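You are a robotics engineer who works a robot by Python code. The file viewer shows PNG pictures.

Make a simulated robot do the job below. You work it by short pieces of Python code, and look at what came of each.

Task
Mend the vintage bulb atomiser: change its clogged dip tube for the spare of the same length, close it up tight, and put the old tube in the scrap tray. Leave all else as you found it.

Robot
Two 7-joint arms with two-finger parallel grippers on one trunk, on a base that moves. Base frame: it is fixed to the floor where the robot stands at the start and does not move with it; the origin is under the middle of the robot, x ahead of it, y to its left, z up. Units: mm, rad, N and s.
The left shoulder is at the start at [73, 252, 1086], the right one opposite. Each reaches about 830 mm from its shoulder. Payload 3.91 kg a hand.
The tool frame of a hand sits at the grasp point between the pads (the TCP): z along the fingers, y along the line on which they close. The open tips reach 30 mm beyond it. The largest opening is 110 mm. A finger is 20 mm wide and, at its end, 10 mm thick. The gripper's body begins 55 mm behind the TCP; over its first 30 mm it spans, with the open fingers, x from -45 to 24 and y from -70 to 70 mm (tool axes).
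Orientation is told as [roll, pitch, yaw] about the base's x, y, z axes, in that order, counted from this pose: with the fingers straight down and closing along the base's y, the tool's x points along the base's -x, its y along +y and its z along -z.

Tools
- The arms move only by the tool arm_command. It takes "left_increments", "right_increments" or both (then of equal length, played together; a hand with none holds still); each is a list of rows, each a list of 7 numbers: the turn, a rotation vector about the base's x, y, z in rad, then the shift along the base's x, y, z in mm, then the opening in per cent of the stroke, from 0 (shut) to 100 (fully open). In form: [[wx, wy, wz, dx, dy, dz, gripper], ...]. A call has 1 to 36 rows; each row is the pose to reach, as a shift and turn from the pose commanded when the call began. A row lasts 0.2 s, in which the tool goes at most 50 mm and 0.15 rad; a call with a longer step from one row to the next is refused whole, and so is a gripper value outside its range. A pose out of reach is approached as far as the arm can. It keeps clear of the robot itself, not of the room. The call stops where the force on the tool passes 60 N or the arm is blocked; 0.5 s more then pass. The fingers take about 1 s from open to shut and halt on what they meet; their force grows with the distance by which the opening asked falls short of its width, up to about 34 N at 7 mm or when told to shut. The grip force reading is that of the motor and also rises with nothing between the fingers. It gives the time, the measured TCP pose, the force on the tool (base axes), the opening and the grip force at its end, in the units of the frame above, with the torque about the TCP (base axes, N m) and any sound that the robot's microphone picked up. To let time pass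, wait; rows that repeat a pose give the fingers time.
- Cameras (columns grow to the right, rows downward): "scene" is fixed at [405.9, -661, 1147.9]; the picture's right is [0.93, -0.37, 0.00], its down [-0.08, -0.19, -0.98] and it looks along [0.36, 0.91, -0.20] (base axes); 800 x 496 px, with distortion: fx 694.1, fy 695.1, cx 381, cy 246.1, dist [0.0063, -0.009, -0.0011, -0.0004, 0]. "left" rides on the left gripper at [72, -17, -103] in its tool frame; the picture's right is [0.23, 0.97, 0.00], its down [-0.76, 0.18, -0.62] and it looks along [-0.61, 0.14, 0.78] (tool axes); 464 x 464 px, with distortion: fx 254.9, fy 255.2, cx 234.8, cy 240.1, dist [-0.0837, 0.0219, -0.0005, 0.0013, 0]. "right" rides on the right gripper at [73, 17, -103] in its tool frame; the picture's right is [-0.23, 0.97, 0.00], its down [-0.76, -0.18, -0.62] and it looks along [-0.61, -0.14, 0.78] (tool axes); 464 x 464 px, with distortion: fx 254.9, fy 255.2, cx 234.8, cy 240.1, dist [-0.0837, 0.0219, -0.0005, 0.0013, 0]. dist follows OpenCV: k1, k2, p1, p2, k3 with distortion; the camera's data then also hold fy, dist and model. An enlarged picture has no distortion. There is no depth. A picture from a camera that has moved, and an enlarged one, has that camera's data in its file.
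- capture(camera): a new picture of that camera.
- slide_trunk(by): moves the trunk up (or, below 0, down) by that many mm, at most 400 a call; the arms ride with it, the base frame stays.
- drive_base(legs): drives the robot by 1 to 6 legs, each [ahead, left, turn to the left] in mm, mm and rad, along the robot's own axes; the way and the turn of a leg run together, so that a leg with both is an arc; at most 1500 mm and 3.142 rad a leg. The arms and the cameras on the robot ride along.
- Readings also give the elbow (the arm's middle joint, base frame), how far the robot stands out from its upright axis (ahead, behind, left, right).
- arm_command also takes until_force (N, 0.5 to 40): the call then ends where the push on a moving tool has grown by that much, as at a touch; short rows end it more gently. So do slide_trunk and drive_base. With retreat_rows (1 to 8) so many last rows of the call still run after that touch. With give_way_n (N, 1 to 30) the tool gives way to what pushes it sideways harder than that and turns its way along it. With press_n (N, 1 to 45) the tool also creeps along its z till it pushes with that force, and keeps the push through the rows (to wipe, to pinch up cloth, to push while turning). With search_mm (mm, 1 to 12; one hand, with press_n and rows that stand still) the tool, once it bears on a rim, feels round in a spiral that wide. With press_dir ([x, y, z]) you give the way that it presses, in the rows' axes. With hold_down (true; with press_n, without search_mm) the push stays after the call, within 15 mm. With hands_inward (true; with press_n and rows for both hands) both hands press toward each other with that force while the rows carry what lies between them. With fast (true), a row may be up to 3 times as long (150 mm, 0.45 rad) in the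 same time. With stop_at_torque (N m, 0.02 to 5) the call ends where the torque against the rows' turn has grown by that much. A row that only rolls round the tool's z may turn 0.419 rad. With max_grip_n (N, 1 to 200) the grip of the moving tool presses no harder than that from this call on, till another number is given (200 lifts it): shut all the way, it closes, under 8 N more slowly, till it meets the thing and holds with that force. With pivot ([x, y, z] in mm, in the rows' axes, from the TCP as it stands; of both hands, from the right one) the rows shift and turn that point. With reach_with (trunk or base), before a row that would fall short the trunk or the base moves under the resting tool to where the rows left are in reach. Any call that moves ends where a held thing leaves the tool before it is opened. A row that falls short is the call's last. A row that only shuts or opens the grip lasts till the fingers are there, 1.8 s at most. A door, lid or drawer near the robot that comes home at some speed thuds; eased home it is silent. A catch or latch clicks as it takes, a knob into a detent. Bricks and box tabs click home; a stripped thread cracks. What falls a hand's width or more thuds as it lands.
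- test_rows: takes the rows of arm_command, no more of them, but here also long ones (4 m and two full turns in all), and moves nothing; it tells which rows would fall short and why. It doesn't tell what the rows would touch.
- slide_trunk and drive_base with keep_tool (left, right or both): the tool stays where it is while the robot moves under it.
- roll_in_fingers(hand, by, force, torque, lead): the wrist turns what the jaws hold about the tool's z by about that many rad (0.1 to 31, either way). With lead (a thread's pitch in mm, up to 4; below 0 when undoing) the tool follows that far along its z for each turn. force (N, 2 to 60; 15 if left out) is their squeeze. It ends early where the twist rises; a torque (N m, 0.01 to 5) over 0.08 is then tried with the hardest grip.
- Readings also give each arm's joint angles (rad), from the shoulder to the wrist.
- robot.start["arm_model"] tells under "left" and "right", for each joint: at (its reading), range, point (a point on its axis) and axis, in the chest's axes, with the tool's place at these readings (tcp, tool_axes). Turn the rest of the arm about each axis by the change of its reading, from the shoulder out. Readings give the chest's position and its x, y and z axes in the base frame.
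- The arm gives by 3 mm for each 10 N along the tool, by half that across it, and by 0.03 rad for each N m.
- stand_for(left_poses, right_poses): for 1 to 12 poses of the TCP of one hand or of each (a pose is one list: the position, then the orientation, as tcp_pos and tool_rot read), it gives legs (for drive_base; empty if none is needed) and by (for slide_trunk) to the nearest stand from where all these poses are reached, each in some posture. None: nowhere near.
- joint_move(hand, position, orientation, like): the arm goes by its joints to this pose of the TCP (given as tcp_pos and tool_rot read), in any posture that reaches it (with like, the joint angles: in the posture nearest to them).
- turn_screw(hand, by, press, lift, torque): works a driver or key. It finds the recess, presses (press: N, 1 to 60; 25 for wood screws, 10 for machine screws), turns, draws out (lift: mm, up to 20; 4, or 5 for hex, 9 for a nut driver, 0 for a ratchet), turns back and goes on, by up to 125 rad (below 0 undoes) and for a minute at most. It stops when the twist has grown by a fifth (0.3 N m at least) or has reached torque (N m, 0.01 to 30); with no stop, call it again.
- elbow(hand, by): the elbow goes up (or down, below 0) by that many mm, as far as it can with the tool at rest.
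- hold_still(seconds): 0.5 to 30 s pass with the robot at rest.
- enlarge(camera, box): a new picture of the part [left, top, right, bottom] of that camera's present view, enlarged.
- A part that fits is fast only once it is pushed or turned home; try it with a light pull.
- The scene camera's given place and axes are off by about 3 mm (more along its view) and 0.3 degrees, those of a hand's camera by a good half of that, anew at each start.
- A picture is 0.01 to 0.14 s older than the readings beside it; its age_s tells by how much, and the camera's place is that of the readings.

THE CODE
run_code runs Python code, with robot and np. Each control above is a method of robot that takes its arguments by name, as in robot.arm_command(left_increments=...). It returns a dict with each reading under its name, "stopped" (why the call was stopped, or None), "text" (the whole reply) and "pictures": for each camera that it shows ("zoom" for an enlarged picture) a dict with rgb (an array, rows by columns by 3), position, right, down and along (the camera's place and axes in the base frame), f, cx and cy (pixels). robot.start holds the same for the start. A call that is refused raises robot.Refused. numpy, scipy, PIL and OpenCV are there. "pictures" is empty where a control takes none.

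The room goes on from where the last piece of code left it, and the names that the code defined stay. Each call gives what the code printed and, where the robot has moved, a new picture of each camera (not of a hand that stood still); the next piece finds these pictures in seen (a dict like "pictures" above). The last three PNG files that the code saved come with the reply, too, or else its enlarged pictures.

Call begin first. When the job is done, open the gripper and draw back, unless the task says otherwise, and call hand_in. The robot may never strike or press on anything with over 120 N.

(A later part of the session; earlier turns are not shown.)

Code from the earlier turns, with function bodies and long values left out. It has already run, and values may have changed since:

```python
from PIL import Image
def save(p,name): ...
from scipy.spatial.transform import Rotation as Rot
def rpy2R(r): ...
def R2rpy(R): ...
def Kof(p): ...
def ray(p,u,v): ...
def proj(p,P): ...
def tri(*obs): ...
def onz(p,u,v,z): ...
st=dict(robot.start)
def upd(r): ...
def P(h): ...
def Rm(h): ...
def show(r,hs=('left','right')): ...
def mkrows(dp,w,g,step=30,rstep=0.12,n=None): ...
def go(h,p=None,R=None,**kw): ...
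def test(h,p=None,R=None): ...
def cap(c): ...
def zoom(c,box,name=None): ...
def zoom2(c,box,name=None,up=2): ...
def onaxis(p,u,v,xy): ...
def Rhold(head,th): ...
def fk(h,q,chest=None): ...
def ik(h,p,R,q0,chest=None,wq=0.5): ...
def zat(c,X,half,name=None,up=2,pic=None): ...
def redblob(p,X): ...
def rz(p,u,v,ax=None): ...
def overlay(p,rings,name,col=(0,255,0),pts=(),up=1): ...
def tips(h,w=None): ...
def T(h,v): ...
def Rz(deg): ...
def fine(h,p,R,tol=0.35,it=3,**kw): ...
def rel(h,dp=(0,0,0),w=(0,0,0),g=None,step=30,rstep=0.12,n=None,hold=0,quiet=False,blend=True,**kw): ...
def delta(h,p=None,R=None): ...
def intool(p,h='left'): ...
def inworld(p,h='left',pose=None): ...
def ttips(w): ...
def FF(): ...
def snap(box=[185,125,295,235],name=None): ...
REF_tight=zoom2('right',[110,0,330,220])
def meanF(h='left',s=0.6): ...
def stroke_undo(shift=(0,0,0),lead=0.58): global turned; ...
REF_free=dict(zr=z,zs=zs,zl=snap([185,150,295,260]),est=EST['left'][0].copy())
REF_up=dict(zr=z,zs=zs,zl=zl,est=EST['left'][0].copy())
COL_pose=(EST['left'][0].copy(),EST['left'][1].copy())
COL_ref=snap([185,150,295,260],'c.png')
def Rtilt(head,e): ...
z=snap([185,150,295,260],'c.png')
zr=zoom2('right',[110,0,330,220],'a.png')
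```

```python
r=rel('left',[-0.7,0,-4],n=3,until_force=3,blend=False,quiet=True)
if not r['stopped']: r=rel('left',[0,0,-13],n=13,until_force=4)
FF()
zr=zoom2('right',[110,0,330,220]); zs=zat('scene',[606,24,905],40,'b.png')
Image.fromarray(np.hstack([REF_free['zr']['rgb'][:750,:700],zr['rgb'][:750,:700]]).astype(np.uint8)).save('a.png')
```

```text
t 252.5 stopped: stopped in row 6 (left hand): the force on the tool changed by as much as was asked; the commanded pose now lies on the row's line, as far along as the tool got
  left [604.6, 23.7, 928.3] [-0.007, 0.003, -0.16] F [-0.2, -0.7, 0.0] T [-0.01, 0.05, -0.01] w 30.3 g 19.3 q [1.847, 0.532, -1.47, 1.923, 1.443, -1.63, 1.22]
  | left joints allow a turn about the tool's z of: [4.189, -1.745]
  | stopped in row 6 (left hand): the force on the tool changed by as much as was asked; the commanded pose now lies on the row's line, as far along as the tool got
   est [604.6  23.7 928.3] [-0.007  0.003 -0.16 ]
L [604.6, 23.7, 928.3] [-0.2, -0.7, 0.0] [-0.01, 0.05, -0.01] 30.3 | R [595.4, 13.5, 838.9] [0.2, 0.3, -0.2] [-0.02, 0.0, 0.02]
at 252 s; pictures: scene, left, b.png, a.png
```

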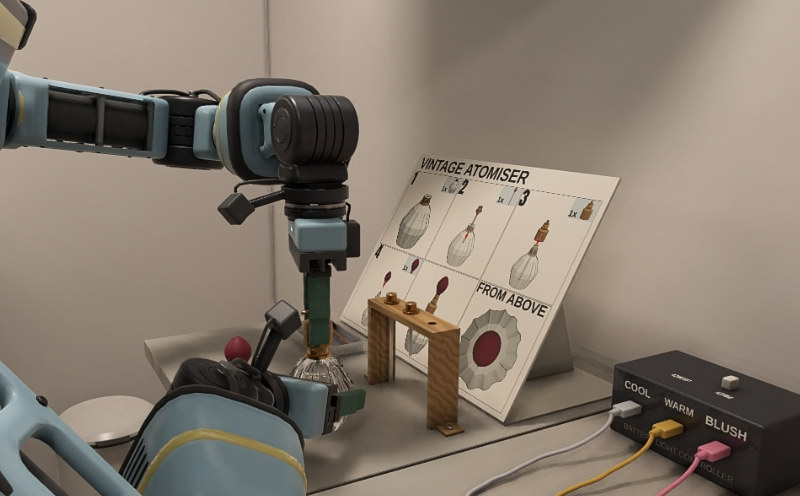

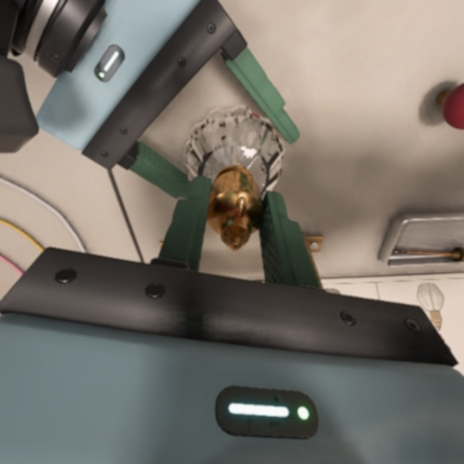

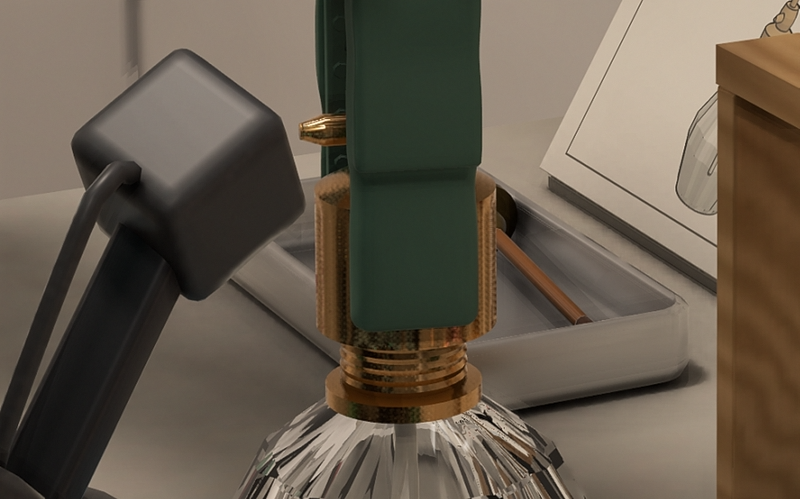

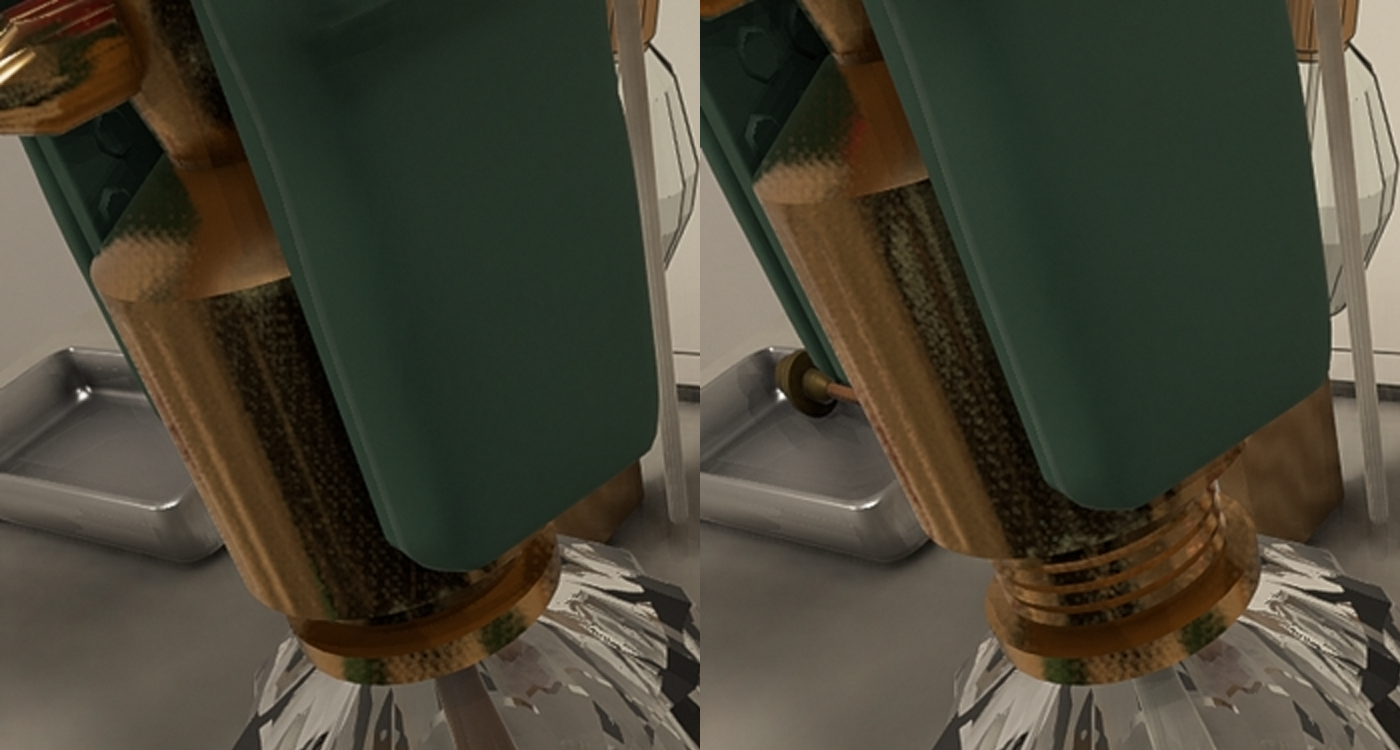

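```python
r=rel('left',[-0.6,0,0.5],n=1,hold=1,blend=False,quiet=True)
r=rel('left',[0,0,-8.5],n=10,until_force=5,hold=1)
FF()
zr=zoom2('right',[110,0,330,220]); zs=zat('scene',[606,24,905],40,'b.png'); zl=snap([185,130,295,240],'c.png')
Image.fromarray(np.hstack([REF_free['zr']['rgb'][:750,:700],zr['rgb'][:750,:700]]).astype(np.uint8)).save('a.png')
```

```text
t 254.4 stopped: stopped in row 5 (left hand): the force on the tool changed by as much as was asked; the commanded pose now lies on the row's line, as far along as the tool got
  left [604.1, 22.6, 929.5] [0.001, 0.001, -0.158] F [-0.3, 0.2, 0.6] T [-0.03, -0.01, 0.01] w 30.3 g 19.4 q [1.848, 0.527, -1.471, 1.929, 1.44, -1.637, 1.229]
  | left joints allow a turn about the tool's z of: [4.189, -1.745]
  | stopped in row 5 (left hand): the force on the tool changed by as much as was asked; the commanded pose now lies on the row's line, as far along as the tool got
   est [604.1  22.6 929.5] [ 0.001  0.001 -0.158]
L [604.1, 22.6, 929.5] [-0.3, 0.2, 0.6] [-0.03, -0.01, 0.01] 30.3 | R [595.3, 13.5, 838.9] [0.4, 0.4, -0.2] [0.0, 0.01, 0.0]
at 254 s; pictures: scene, b.png, c.png, a.png
```

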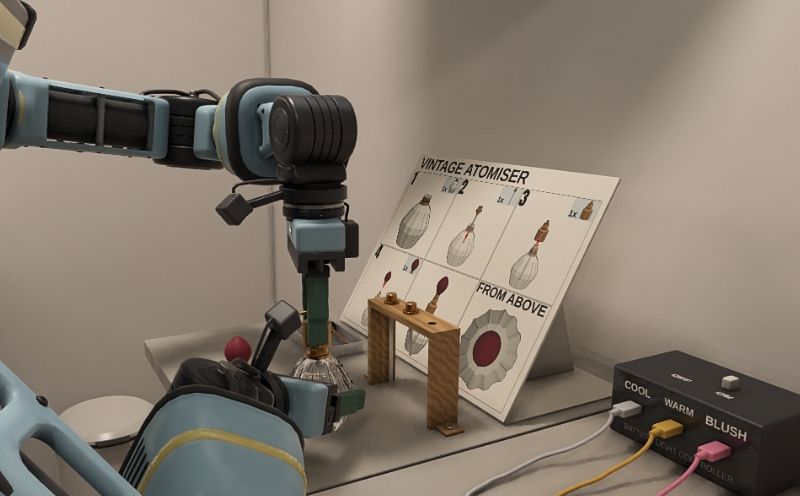

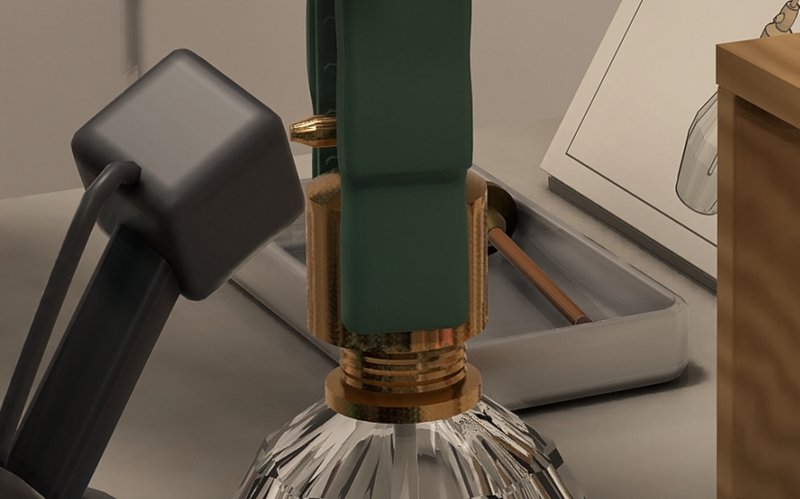

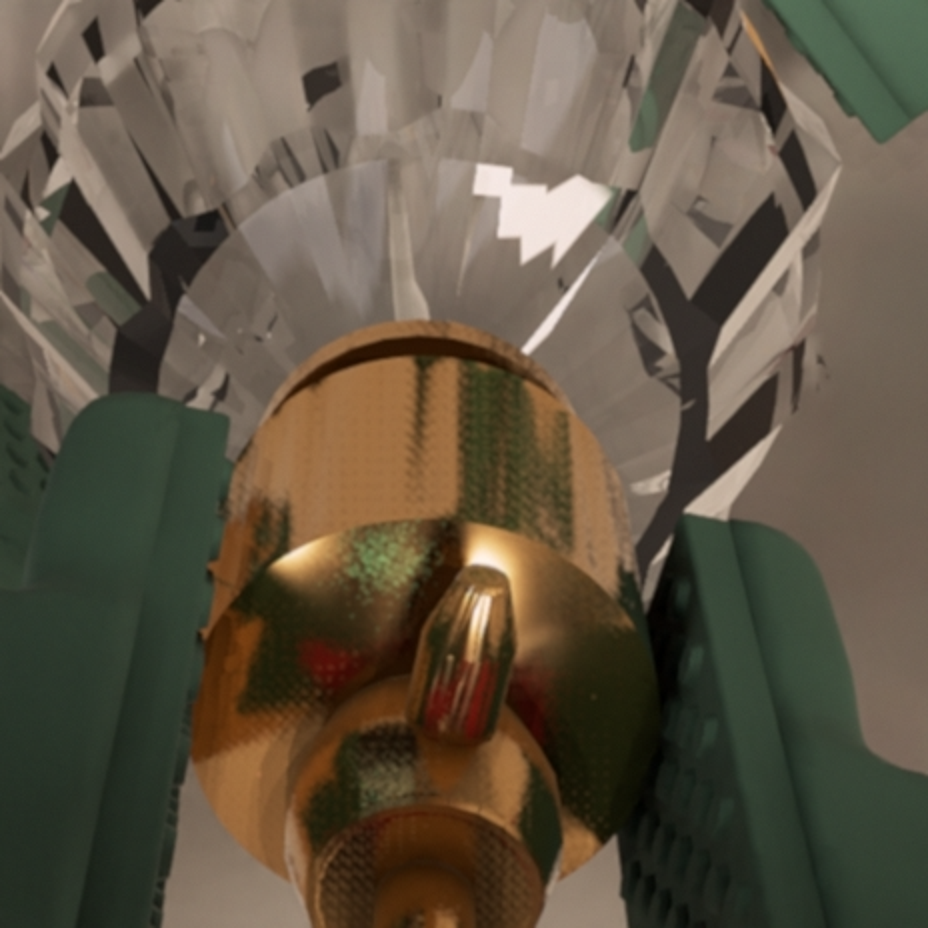

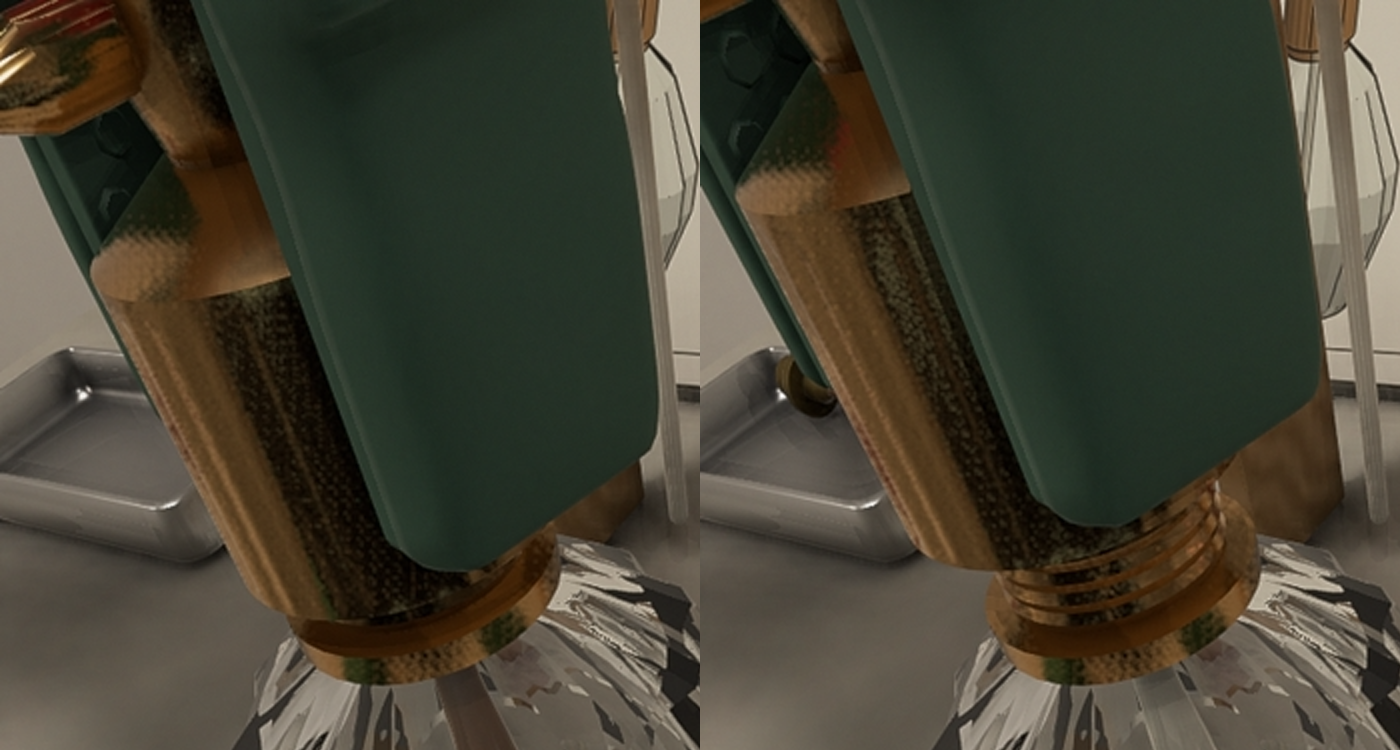

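```python
r=rel('left',[0.8,-0.7,0.6],n=1,hold=2,blend=False,quiet=True)
zs=zat('scene',[606,24,905],40,'c.png')
r=rel('left',n=6,press_n=6,search_mm=2.5)
FF()
zr=zoom2('right',[110,0,330,220]); zs=zat('scene',[606,24,905],40,'b.png')
Image.fromarray(np.hstack([REF_free['zr']['rgb'][:750,:700],zr['rgb'][:750,:700]]).astype(np.uint8)).save('a.png')
```

```text
t 272.7 stopped: None
  left [603.5, 22.0, 922.5] [0.003, -0.002, -0.162] F [3.0, 1.5, 6.0] T [-0.01, -0.11, -0.05] w 30.3 g 19.4 q [1.803, 0.52, -1.436, 1.927, 1.401, -1.662, 1.222]
  | left joints allow a turn about the tool's z of: [4.189, -1.745]
  | the left tool went since the first touch: [-0.9, -1.0, -0.2]
   est [603.5  22.  922.5] [ 0.003 -0.002 -0.162]
L [603.5, 22.0, 922.5] [3.0, 1.5, 6.0] [-0.01, -0.11, -0.05] 30.3 | R [593.8, 12.7, 838.9] [-1.0, -2.2, -1.2] [0.01, -0.11, 0.05]
at 273 s; pictures: scene, left, c.png, b.png, a.png
```

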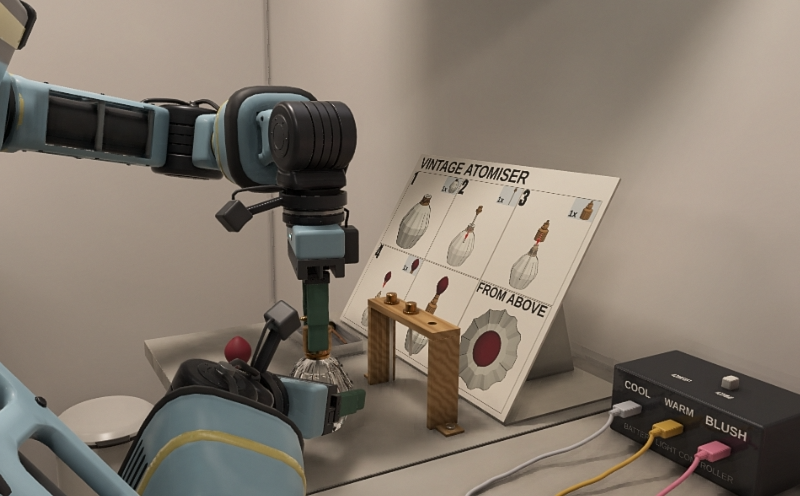

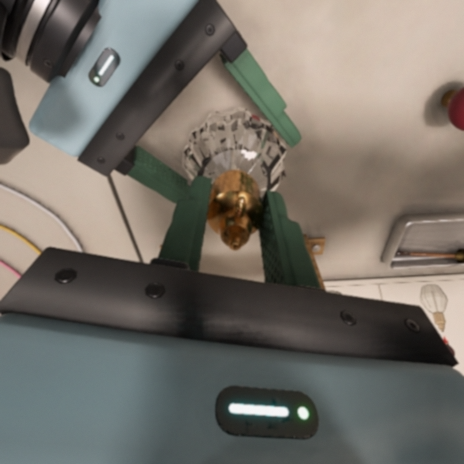

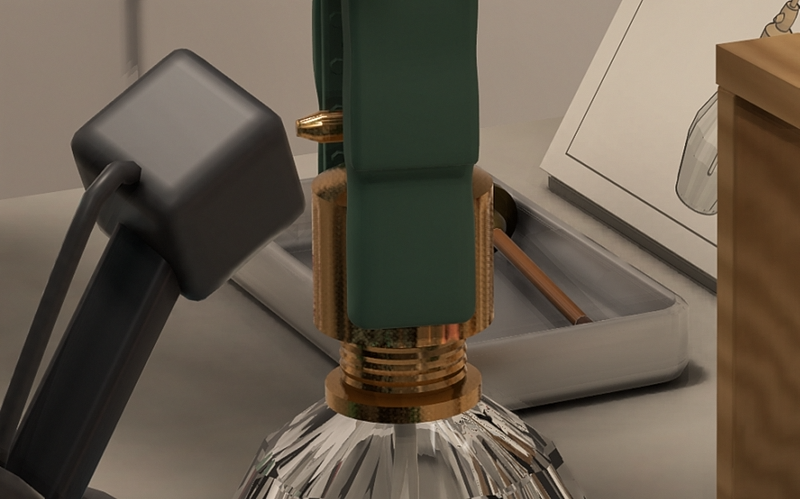

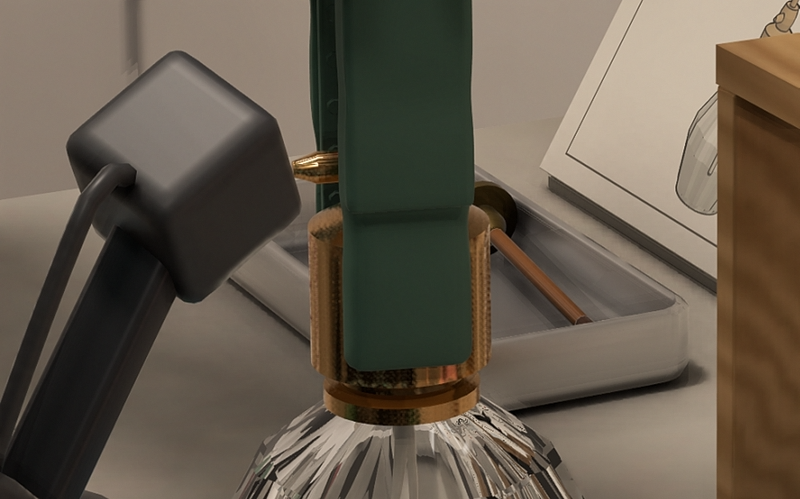

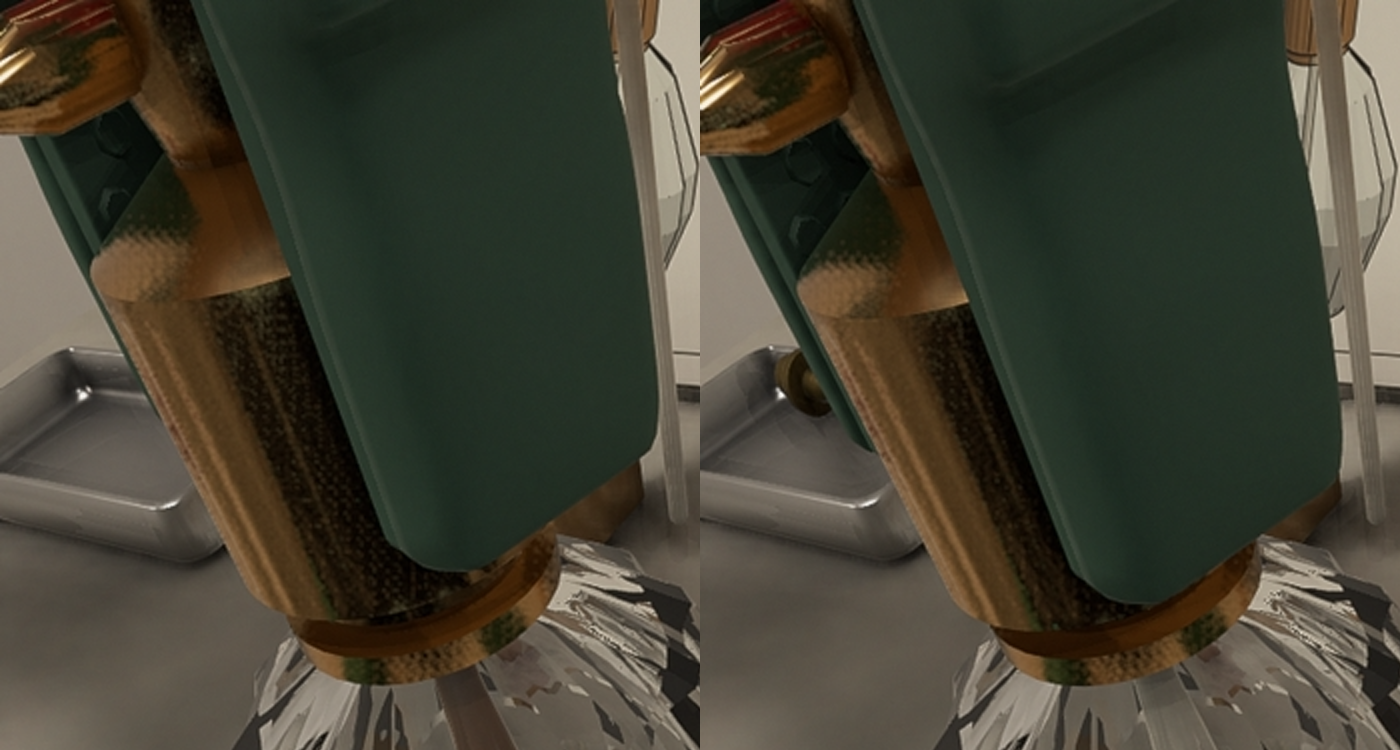

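```python
r=rel('left',[1.3,0.9,0.5],n=1,hold=3,blend=False,quiet=True); FF()
r=rel('left',[0,0,0],[0,0,0.5],rstep=0.1,hold=2,blend=False,quiet=True); FF()
r=rel('left',[0,0,0],[0,0,-0.5],rstep=0.1,hold=2,blend=False,quiet=True,stop_at_torque=0.15); FF()
cw=0
for i in range(4):
    r=rel('left',[0,0,-0.3],[0,0,-np.pi/4],rstep=0.1,hold=2,blend=False,quiet=True,stop_at_torque=0.15); cw+=np.pi/4; print(round(cw,2),end=' '); FF()
    if r['stopped']: break
zr=zoom2('right',[110,0,330,220],'a.png'); zs=zat('scene',[606,24,905],40,'b.png')
```

```text
L [603.8, 22.7, 923.1] [1.7, 0.5, 3.8] [-0.07, -0.04, -0.02] 30.3 | R [593.9, 13.2, 838.9] [-1.1, -1.3, -0.3] [-0.08, 0.01, 0.04]
L [604.1, 22.9, 921.2] [0.2, -1.1, 3.0] [-0.02, -0.04, -0.26] 30.1 | R [596.8, 14.7, 839.8] [0.1, 1.4, -0.4] [-0.04, -0.01, 0.34]
L [603.3, 23.7, 920.1] [0.8, -0.4, 3.1] [-0.01, -0.03, 0.01] 30.1 | R [596.8, 14.6, 839.8] [-0.8, 1.5, 0.7] [-0.06, -0.01, -0.01]
0.79 L [603.5, 24.0, 921.0] [1.2, 1.2, 3.1] [0.01, 0.02, 0.04] 30.1 | R [596.7, 14.2, 839.8] [0.6, -0.4, -0.1] [0.06, -0.08, -0.04]
1.57 L [603.8, 23.8, 920.4] [3.4, 2.3, 3.1] [0.06, -0.07, 0.04] 30.1 | R [594.6, 13.5, 839.4] [-1.9, -2.8, 0.3] [0.03, -0.16, -0.01]
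2.36 L [603.8, 22.7, 921.3] [3.9, 0.2, 3.0] [0.05, 0.01, 0.04] 30.1 | R [594.2, 13.8, 839.5] [-3.3, -1.1, -0.5] [-0.11, -0.18, 0.02]
3.14 L [604.6, 23.2, 920.8] [2.8, -1.0, 1.4] [0.03, 0.02, 0.0] 29.5 | R [593.0, 13.2, 840.2] [-4.0, 0.0, 0.2] [-0.2, -0.17, 0.08]
at 285 s; pictures: scene, left, a.png, b.png
```

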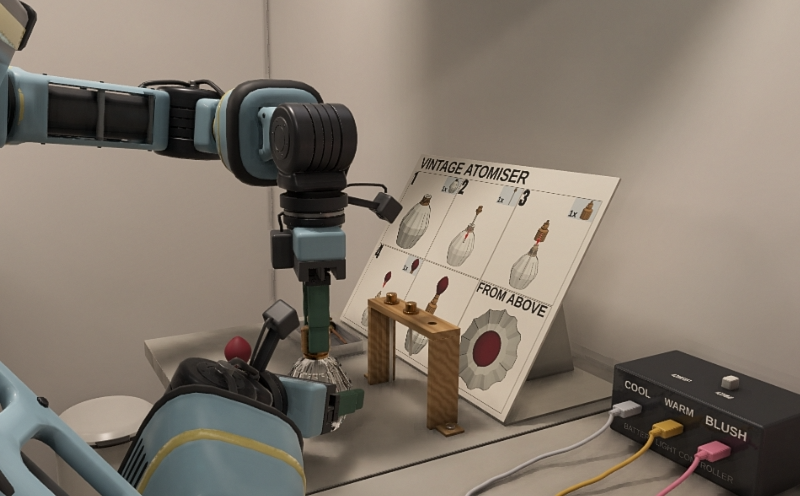

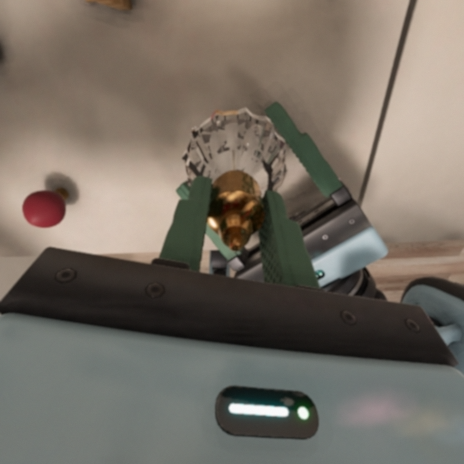

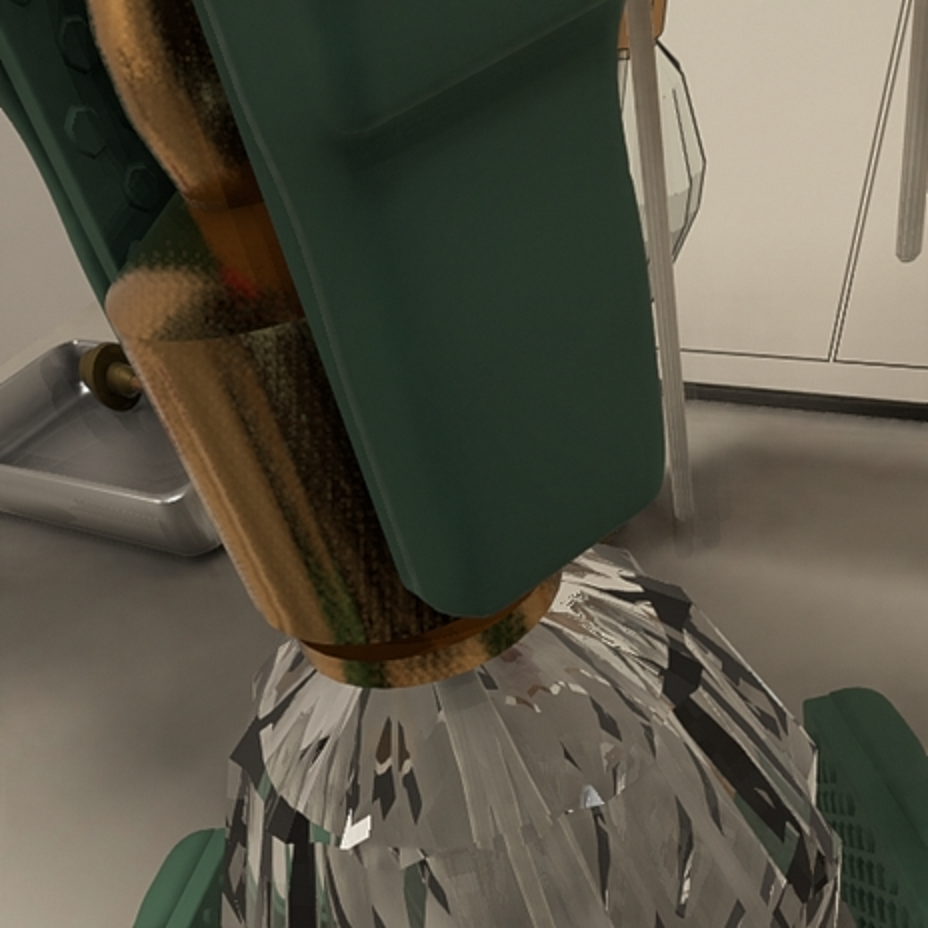

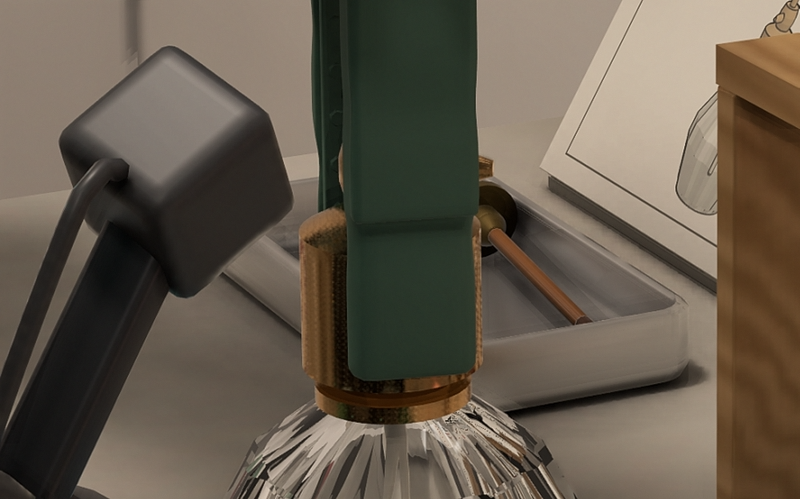

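```python
r=rel('left',g=46,n=1,hold=2,blend=False,quiet=True); FF()
r=rel('left',[1.5,0,0],n=1,hold=1,quiet=True)
za=snap([185,150,295,260]); overlay(za,[(0,0,11,15.4),(0,0,36.8,15.4)],'a.png')
r=rel('left',[0,0,0],[0,0,np.pi],rstep=0.14,hold=1)
zb=snap([185,150,295,260]); overlay(zb,[(0,0,11,15.4),(0,0,36.8,15.4)],'b.png')
zs=zat('scene',[606,24,905],40,'c.png')
```

```text
L [604.9, 23.1, 920.8] [0.0, 0.2, -0.2] [-0.02, 0.0, -0.01] 50.3 | R [595.8, 13.0, 839.6] [-0.7, 1.8, -0.5] [-0.08, 0.04, -0.03]
t 292.6 stopped: None
  left [604.9, 23.5, 919.3] [0.002, 0.002, -0.156] F [-0.6, -0.6, 0.6] T [0.03, 0.01, -0.01] w 50.3 g 0.1 q [1.785, 0.518, -1.417, 1.92, 1.393, -1.677, 1.218]
  | left joints allow a turn about the tool's z of: [4.189, -1.745]
   est [605.333  23.233 920.3  ] [ 0.003 -0.001 -0.16 ]
at 293 s; pictures: scene, left, a.png, b.png, c.png
```

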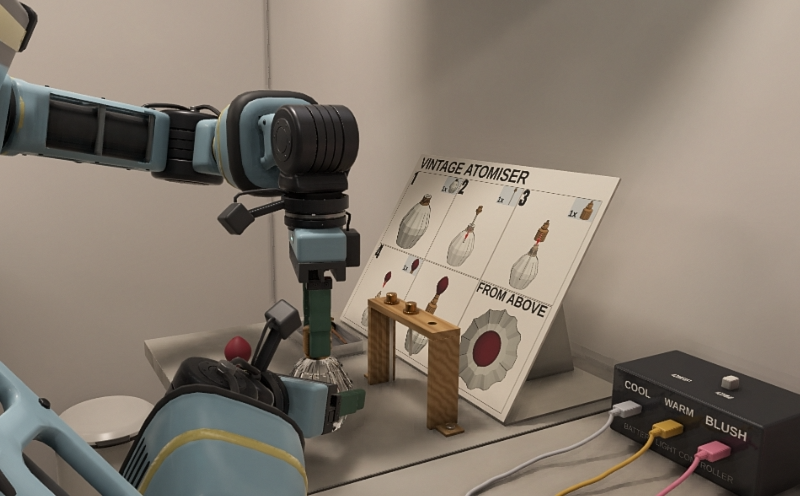

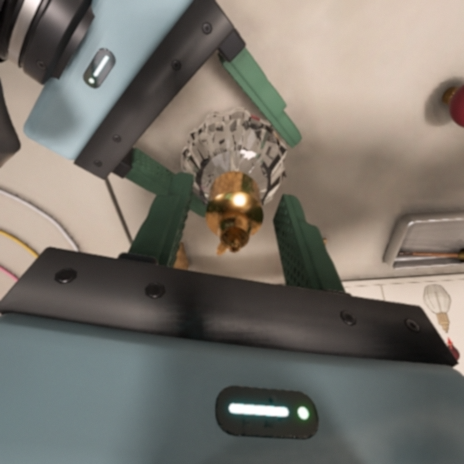

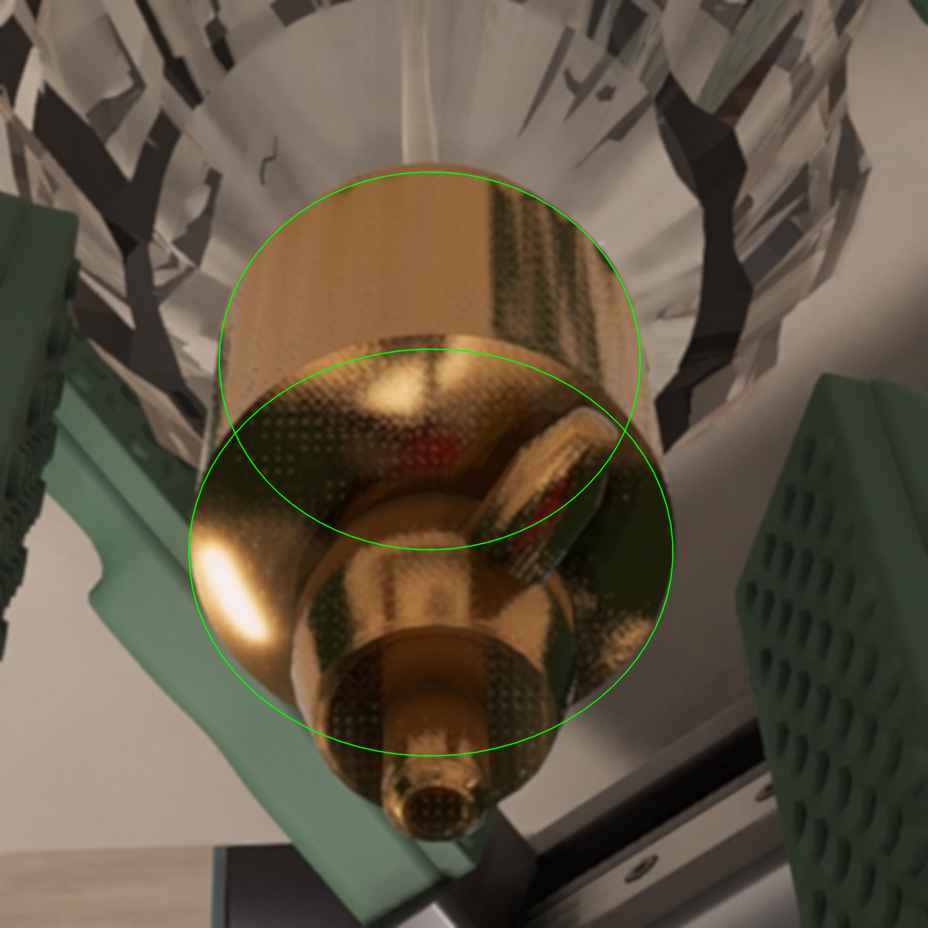

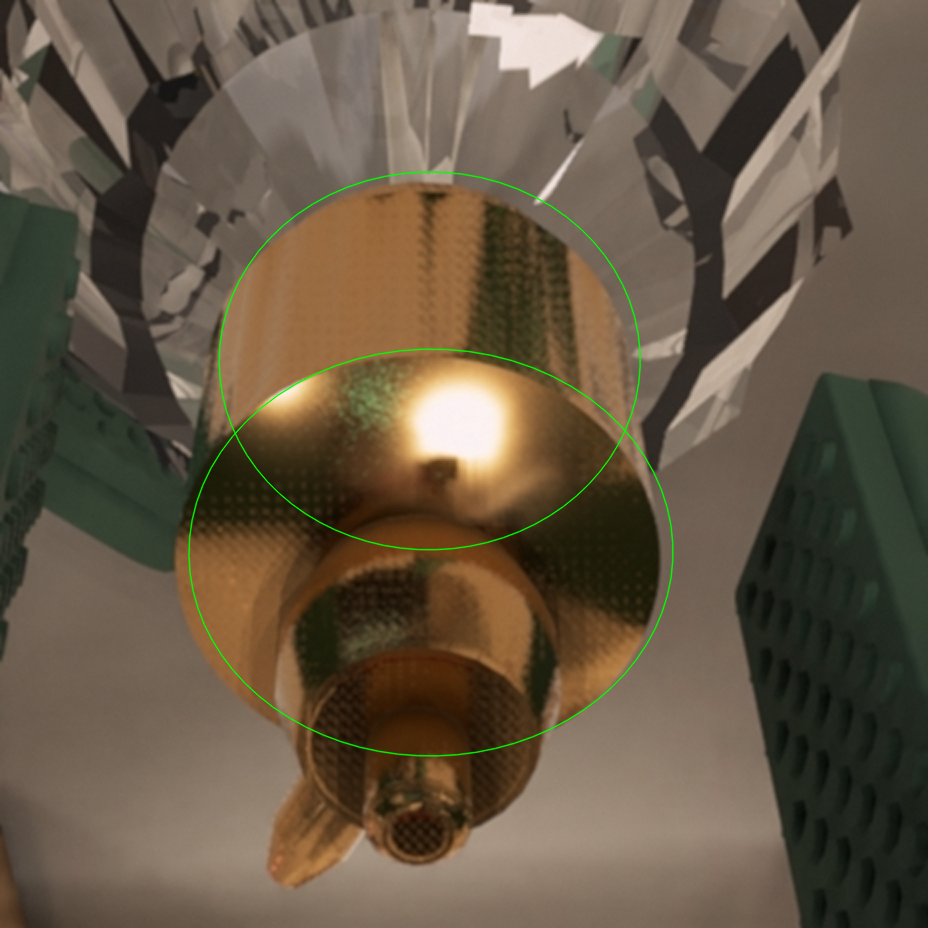

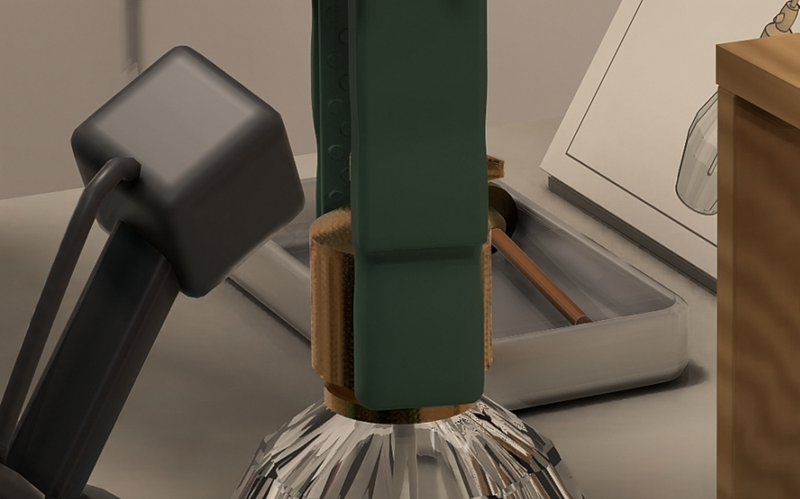

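```python
cw=np.pi+0.5
r=rel('left',[0.8,-0.4,0],n=1,hold=1,quiet=True,blend=False)
def stroke_on(ang=np.pi,parts=2,lim=0.15,grip=20):
    global cw
    rel('left',g=0,n=1,hold=4,max_grip_n=grip,blend=False,quiet=True); print('grip',end=' ');FF()
    for i in range(parts):
        y0=Rm('left')
        r=rel('left',[0,0,-0.385*ang/parts],[0,0,-ang/parts],rstep=0.1,hold=2,blend=False,quiet=True,stop_at_torque=lim)
        cw+=-Rot.from_matrix(Rm('left')@y0.T).as_rotvec()[2]; print(round(cw,2),end=' ');FF()
        if r['stopped']: return False
    return True
def back(ang=np.pi,shift=(0,0,0)):
    rel('left',g=46,n=1,hold=1,blend=False,quiet=True)
    rel('left',shift,[0,0,ang],rstep=0.14,hold=1,blend=False,quiet=True)
ok=stroke_on()
if ok:
    back(); ok=stroke_on()
zr=zoom2('right',[110,0,330,220],'a.png'); zs=zat('scene',[606,24,905],40,'b.png')
```

```text
grip L [604.3, 22.9, 919.0] [0.7, -0.5, -0.2] [-0.01, -0.01, -0.03] 29.3 | R [595.9, 13.0, 839.6] [-0.6, 0.0, 1.3] [-0.09, 0.06, 0.0]
5.21 L [604.4, 22.9, 918.4] [-1.0, 0.4, 0.9] [0.03, -0.04, -0.01] 29.3 | R [596.0, 12.9, 839.5] [0.4, -0.6, 1.5] [-0.07, 0.03, -0.02]
6.79 L [605.9, 22.3, 918.0] [-2.5, 0.9, 0.3] [0.05, 0.04, 0.01] 29.3 | R [596.3, 12.8, 839.6] [1.5, -0.7, 0.0] [0.0, 0.12, -0.06]
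grip L [605.7, 22.4, 917.9] [0.6, 0.1, 0.3] [0.02, 0.02, -0.01] 29.6 | R [596.1, 12.9, 839.5] [-0.3, -1.0, -0.1] [-0.09, 0.05, -0.01]
8.36 L [605.4, 22.2, 917.5] [1.0, 0.6, 0.0] [0.0, -0.01, -0.04] 29.6 | R [596.0, 12.9, 839.5] [-0.5, 0.4, -0.2] [-0.05, 0.01, 0.02]
9.93 L [605.8, 23.6, 916.7] [0.0, -0.1, 0.9] [0.0, -0.02, 0.01] 29.6 | R [596.1, 12.9, 839.5] [1.3, 0.6, 1.2] [-0.07, 0.02, -0.04]
at 318 s; pictures: scene, left, a.png, b.png
```

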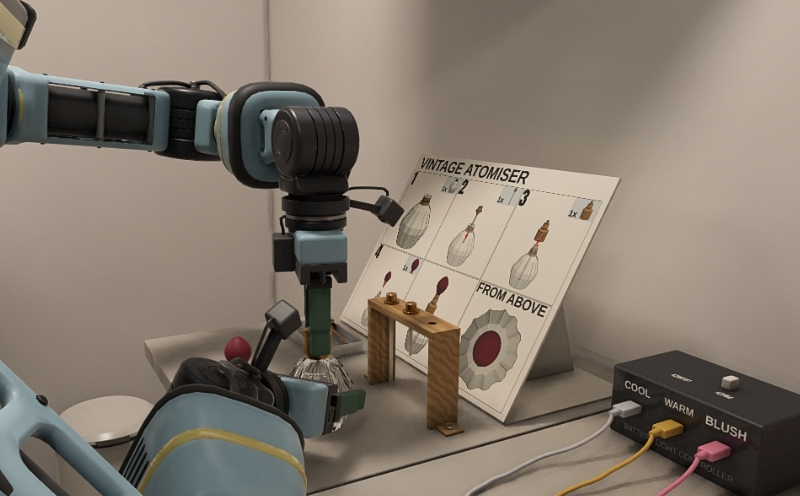

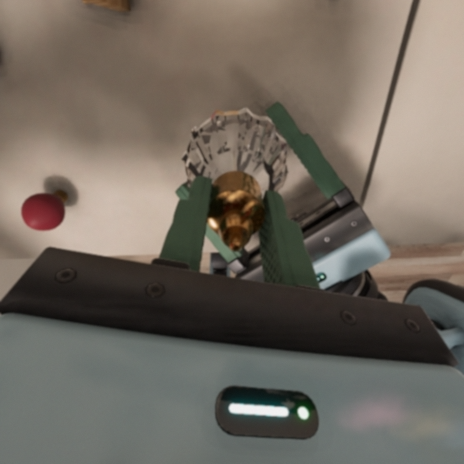

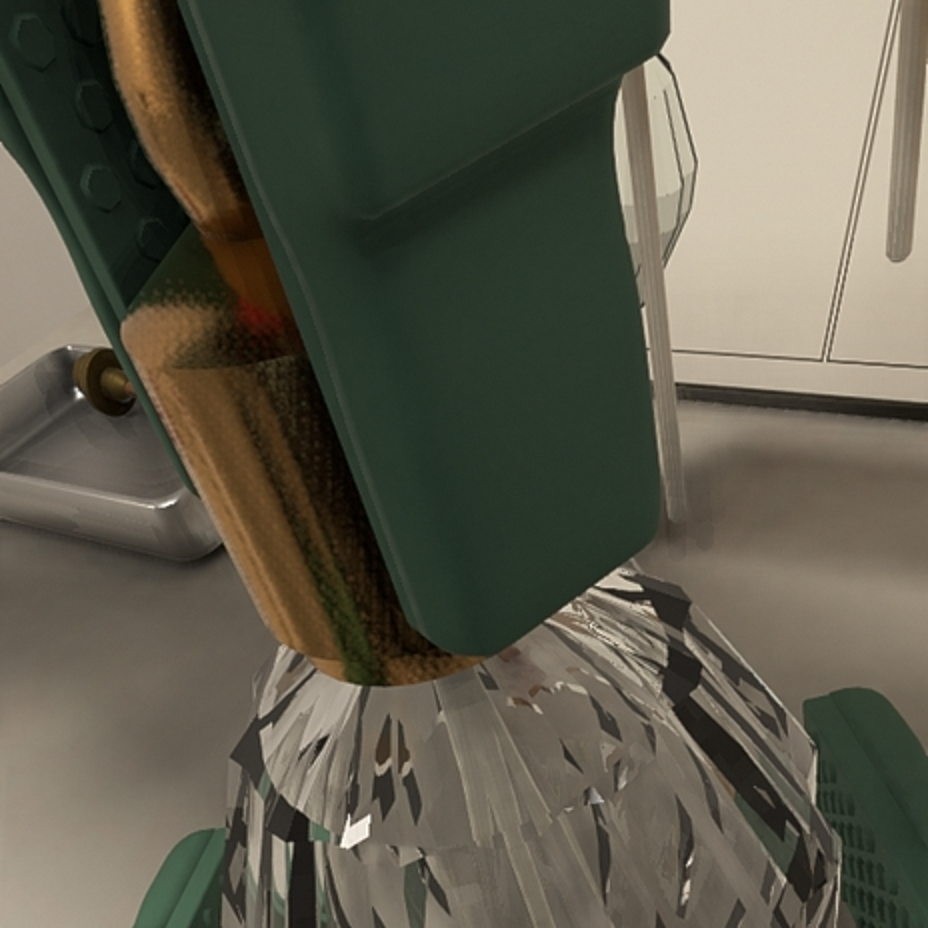

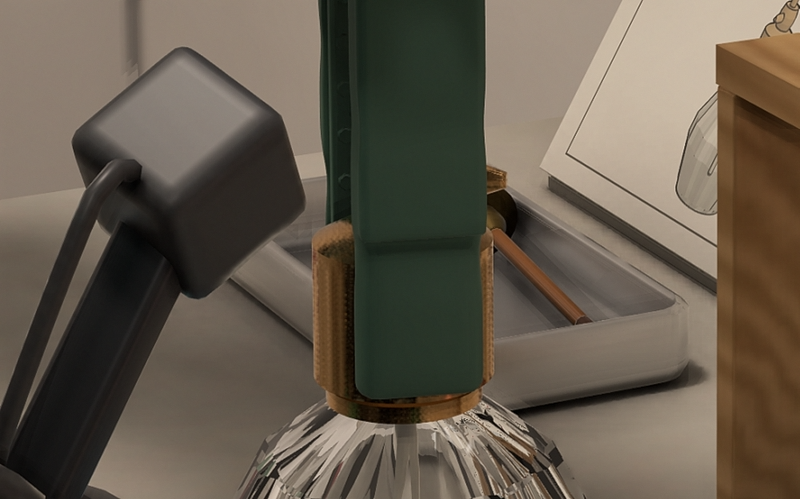

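```python
back(np.pi-0.5,(0,0,0.8))
ok=stroke_on(ang=2.0,parts=2,lim=0.15,grip=200)
def tq():
    r=upd(robot.hold_still(seconds=0.6)); return (r['left_wrist_torque'][2],r['right_wrist_torque'][2])
for i in range(14):
    r=rel('left',[0,0,-0.02],[0,0,-0.06],n=1,hold=3,blend=False,quiet=True); cw+=0.06
    t1=(st['left_wrist_torque'][2],st['right_wrist_torque'][2]); t2=tq()
    t=(t1[0]-t1[1]+t2[0]-t2[1])/4
    print(round(cw,2),st['left_tool_rot'][2],'torque',round(t,3),t1,t2,st['left_contact_force'],[l for l in r['text'].split('\n') if 'sound' in l])
    if t>0.27 or r['stopped']: break
zr=zoom2('right',[110,0,330,220])
Image.fromarray(np.hstack([REF_tight['rgb'][:,:700],zr['rgb'][:,:700]]).astype(np.uint8)).save('a.png')
```

```text
grip L [606.1, 21.8, 918.6] [-1.1, -0.7, 0.3] [-0.01, -0.02, -0.01] 29.4 | R [596.1, 13.0, 839.5] [0.2, 0.1, -0.1] [-0.06, 0.01, 0.01]
10.93 L [606.1, 23.1, 917.2] [0.7, -0.4, 0.3] [-0.05, 0.0, -0.03] 29.4 | R [596.0, 13.0, 839.5] [-0.6, 0.1, -0.2] [0.0, -0.02, -0.02]
11.93 L [605.6, 23.5, 916.9] [0.2, 0.0, 0.3] [-0.02, 0.0, 0.02] 29.4 | R [596.0, 13.0, 839.5] [0.5, 0.2, 0.4] [-0.02, 0.02, 0.02]
11.99 -2.712 torque 0.007 (-0.01, -0.03) (-0.01, -0.02) [0.5, -0.4, -0.4] []
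12.05 -2.772 torque 0.003 (-0.01, -0.01) (-0.01, -0.02) [-0.3, 0.1, -0.1] []
12.11 -2.835 torque -0.005 (-0.05, 0.02) (0.0, -0.05) [-0.5, 0.6, -0.4] []
12.17 -2.9 torque 0.002 (0.04, -0.02) (-0.02, 0.03) [-0.1, -0.6, 0.9] []
12.23 -2.95 torque 0.043 (0.04, -0.07) (0.0, -0.06) [-2.0, 1.0, 0.0] []
12.29 -3.012 torque 0.058 (0.05, -0.06) (0.03, -0.09) [-2.8, 1.0, -0.2] []
12.35 -3.073 torque 0.085 (0.11, -0.09) (0.08, -0.06) [-3.5, 1.1, 0.4] []
12.41 -3.136 torque 0.12 (0.08, -0.13) (0.12, -0.15) [-1.2, 0.7, -0.7] []
12.47 3.088 torque 0.138 (0.15, -0.13) (0.12, -0.15) [-0.3, 1.2, 0.0] []
12.53 3.028 torque 0.177 (0.15, -0.24) (0.14, -0.18) [-1.8, 0.9, 0.4] []
12.59 2.97 torque 0.177 (0.18, -0.15) (0.17, -0.21) [-0.8, 0.2, 1.1] []
12.65 2.914 torque 0.213 (0.26, -0.2) (0.21, -0.18) [0.0, -0.6, -0.6] []
12.71 2.85 torque 0.227 (0.23, -0.24) (0.19, -0.25) [-0.3, 0.5, 0.6] []
12.77 2.797 torque 0.24 (0.24, -0.27) (0.24, -0.21) [-2.8, 0.6, 0.4] []
at 350 s; pictures: scene, left, a.png
```

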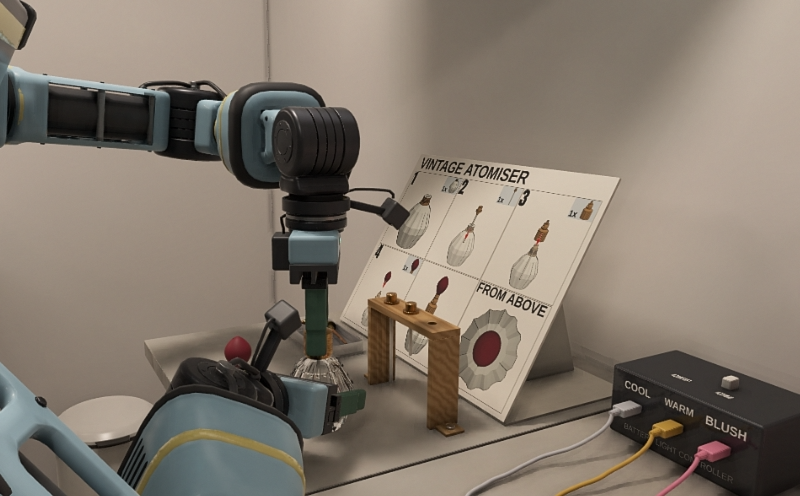

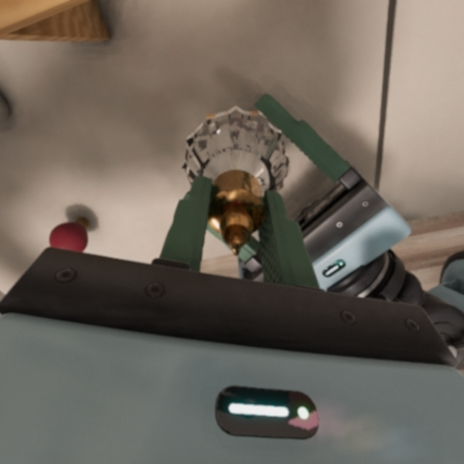

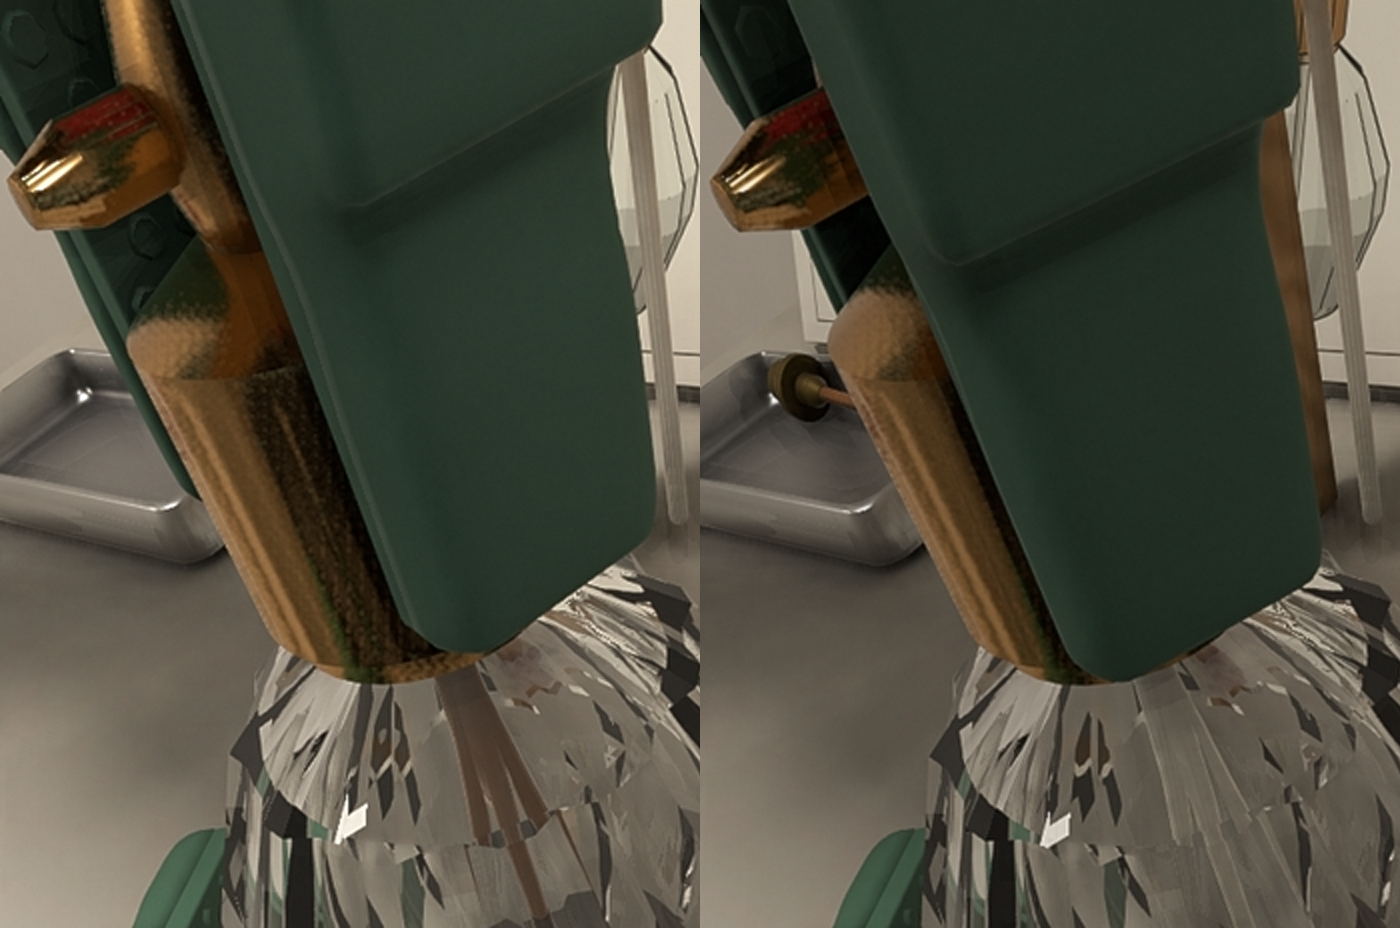

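```python
for i in range(4):
    r=rel('left',[0,0,-0.01],[0,0,-0.03],n=1,hold=3,blend=False,quiet=True); cw+=0.03
    t1=(st['left_wrist_torque'][2],st['right_wrist_torque'][2]); t2=tq()
    t=(t1[0]-t1[1]+t2[0]-t2[1])/4
    print(round(cw,2),st['left_tool_rot'][2],'torque',round(t,3),t1,t2,st['left_contact_force'],[l for l in r['text'].split('\n') if 'sound' in l])
    if t>0.29 or r['stopped']: break
zr=zoom2('right',[110,0,330,220])
Image.fromarray(np.hstack([REF_tight['rgb'][:,:700],zr['rgb'][:,:700]]).astype(np.uint8)).save('a.png')
```

```text
12.8 2.768 torque 0.36 (0.35, -0.37) (0.32, -0.4) [-2.4, 0.7, 0.8] []
at 352 s; pictures: scene, a.png
```

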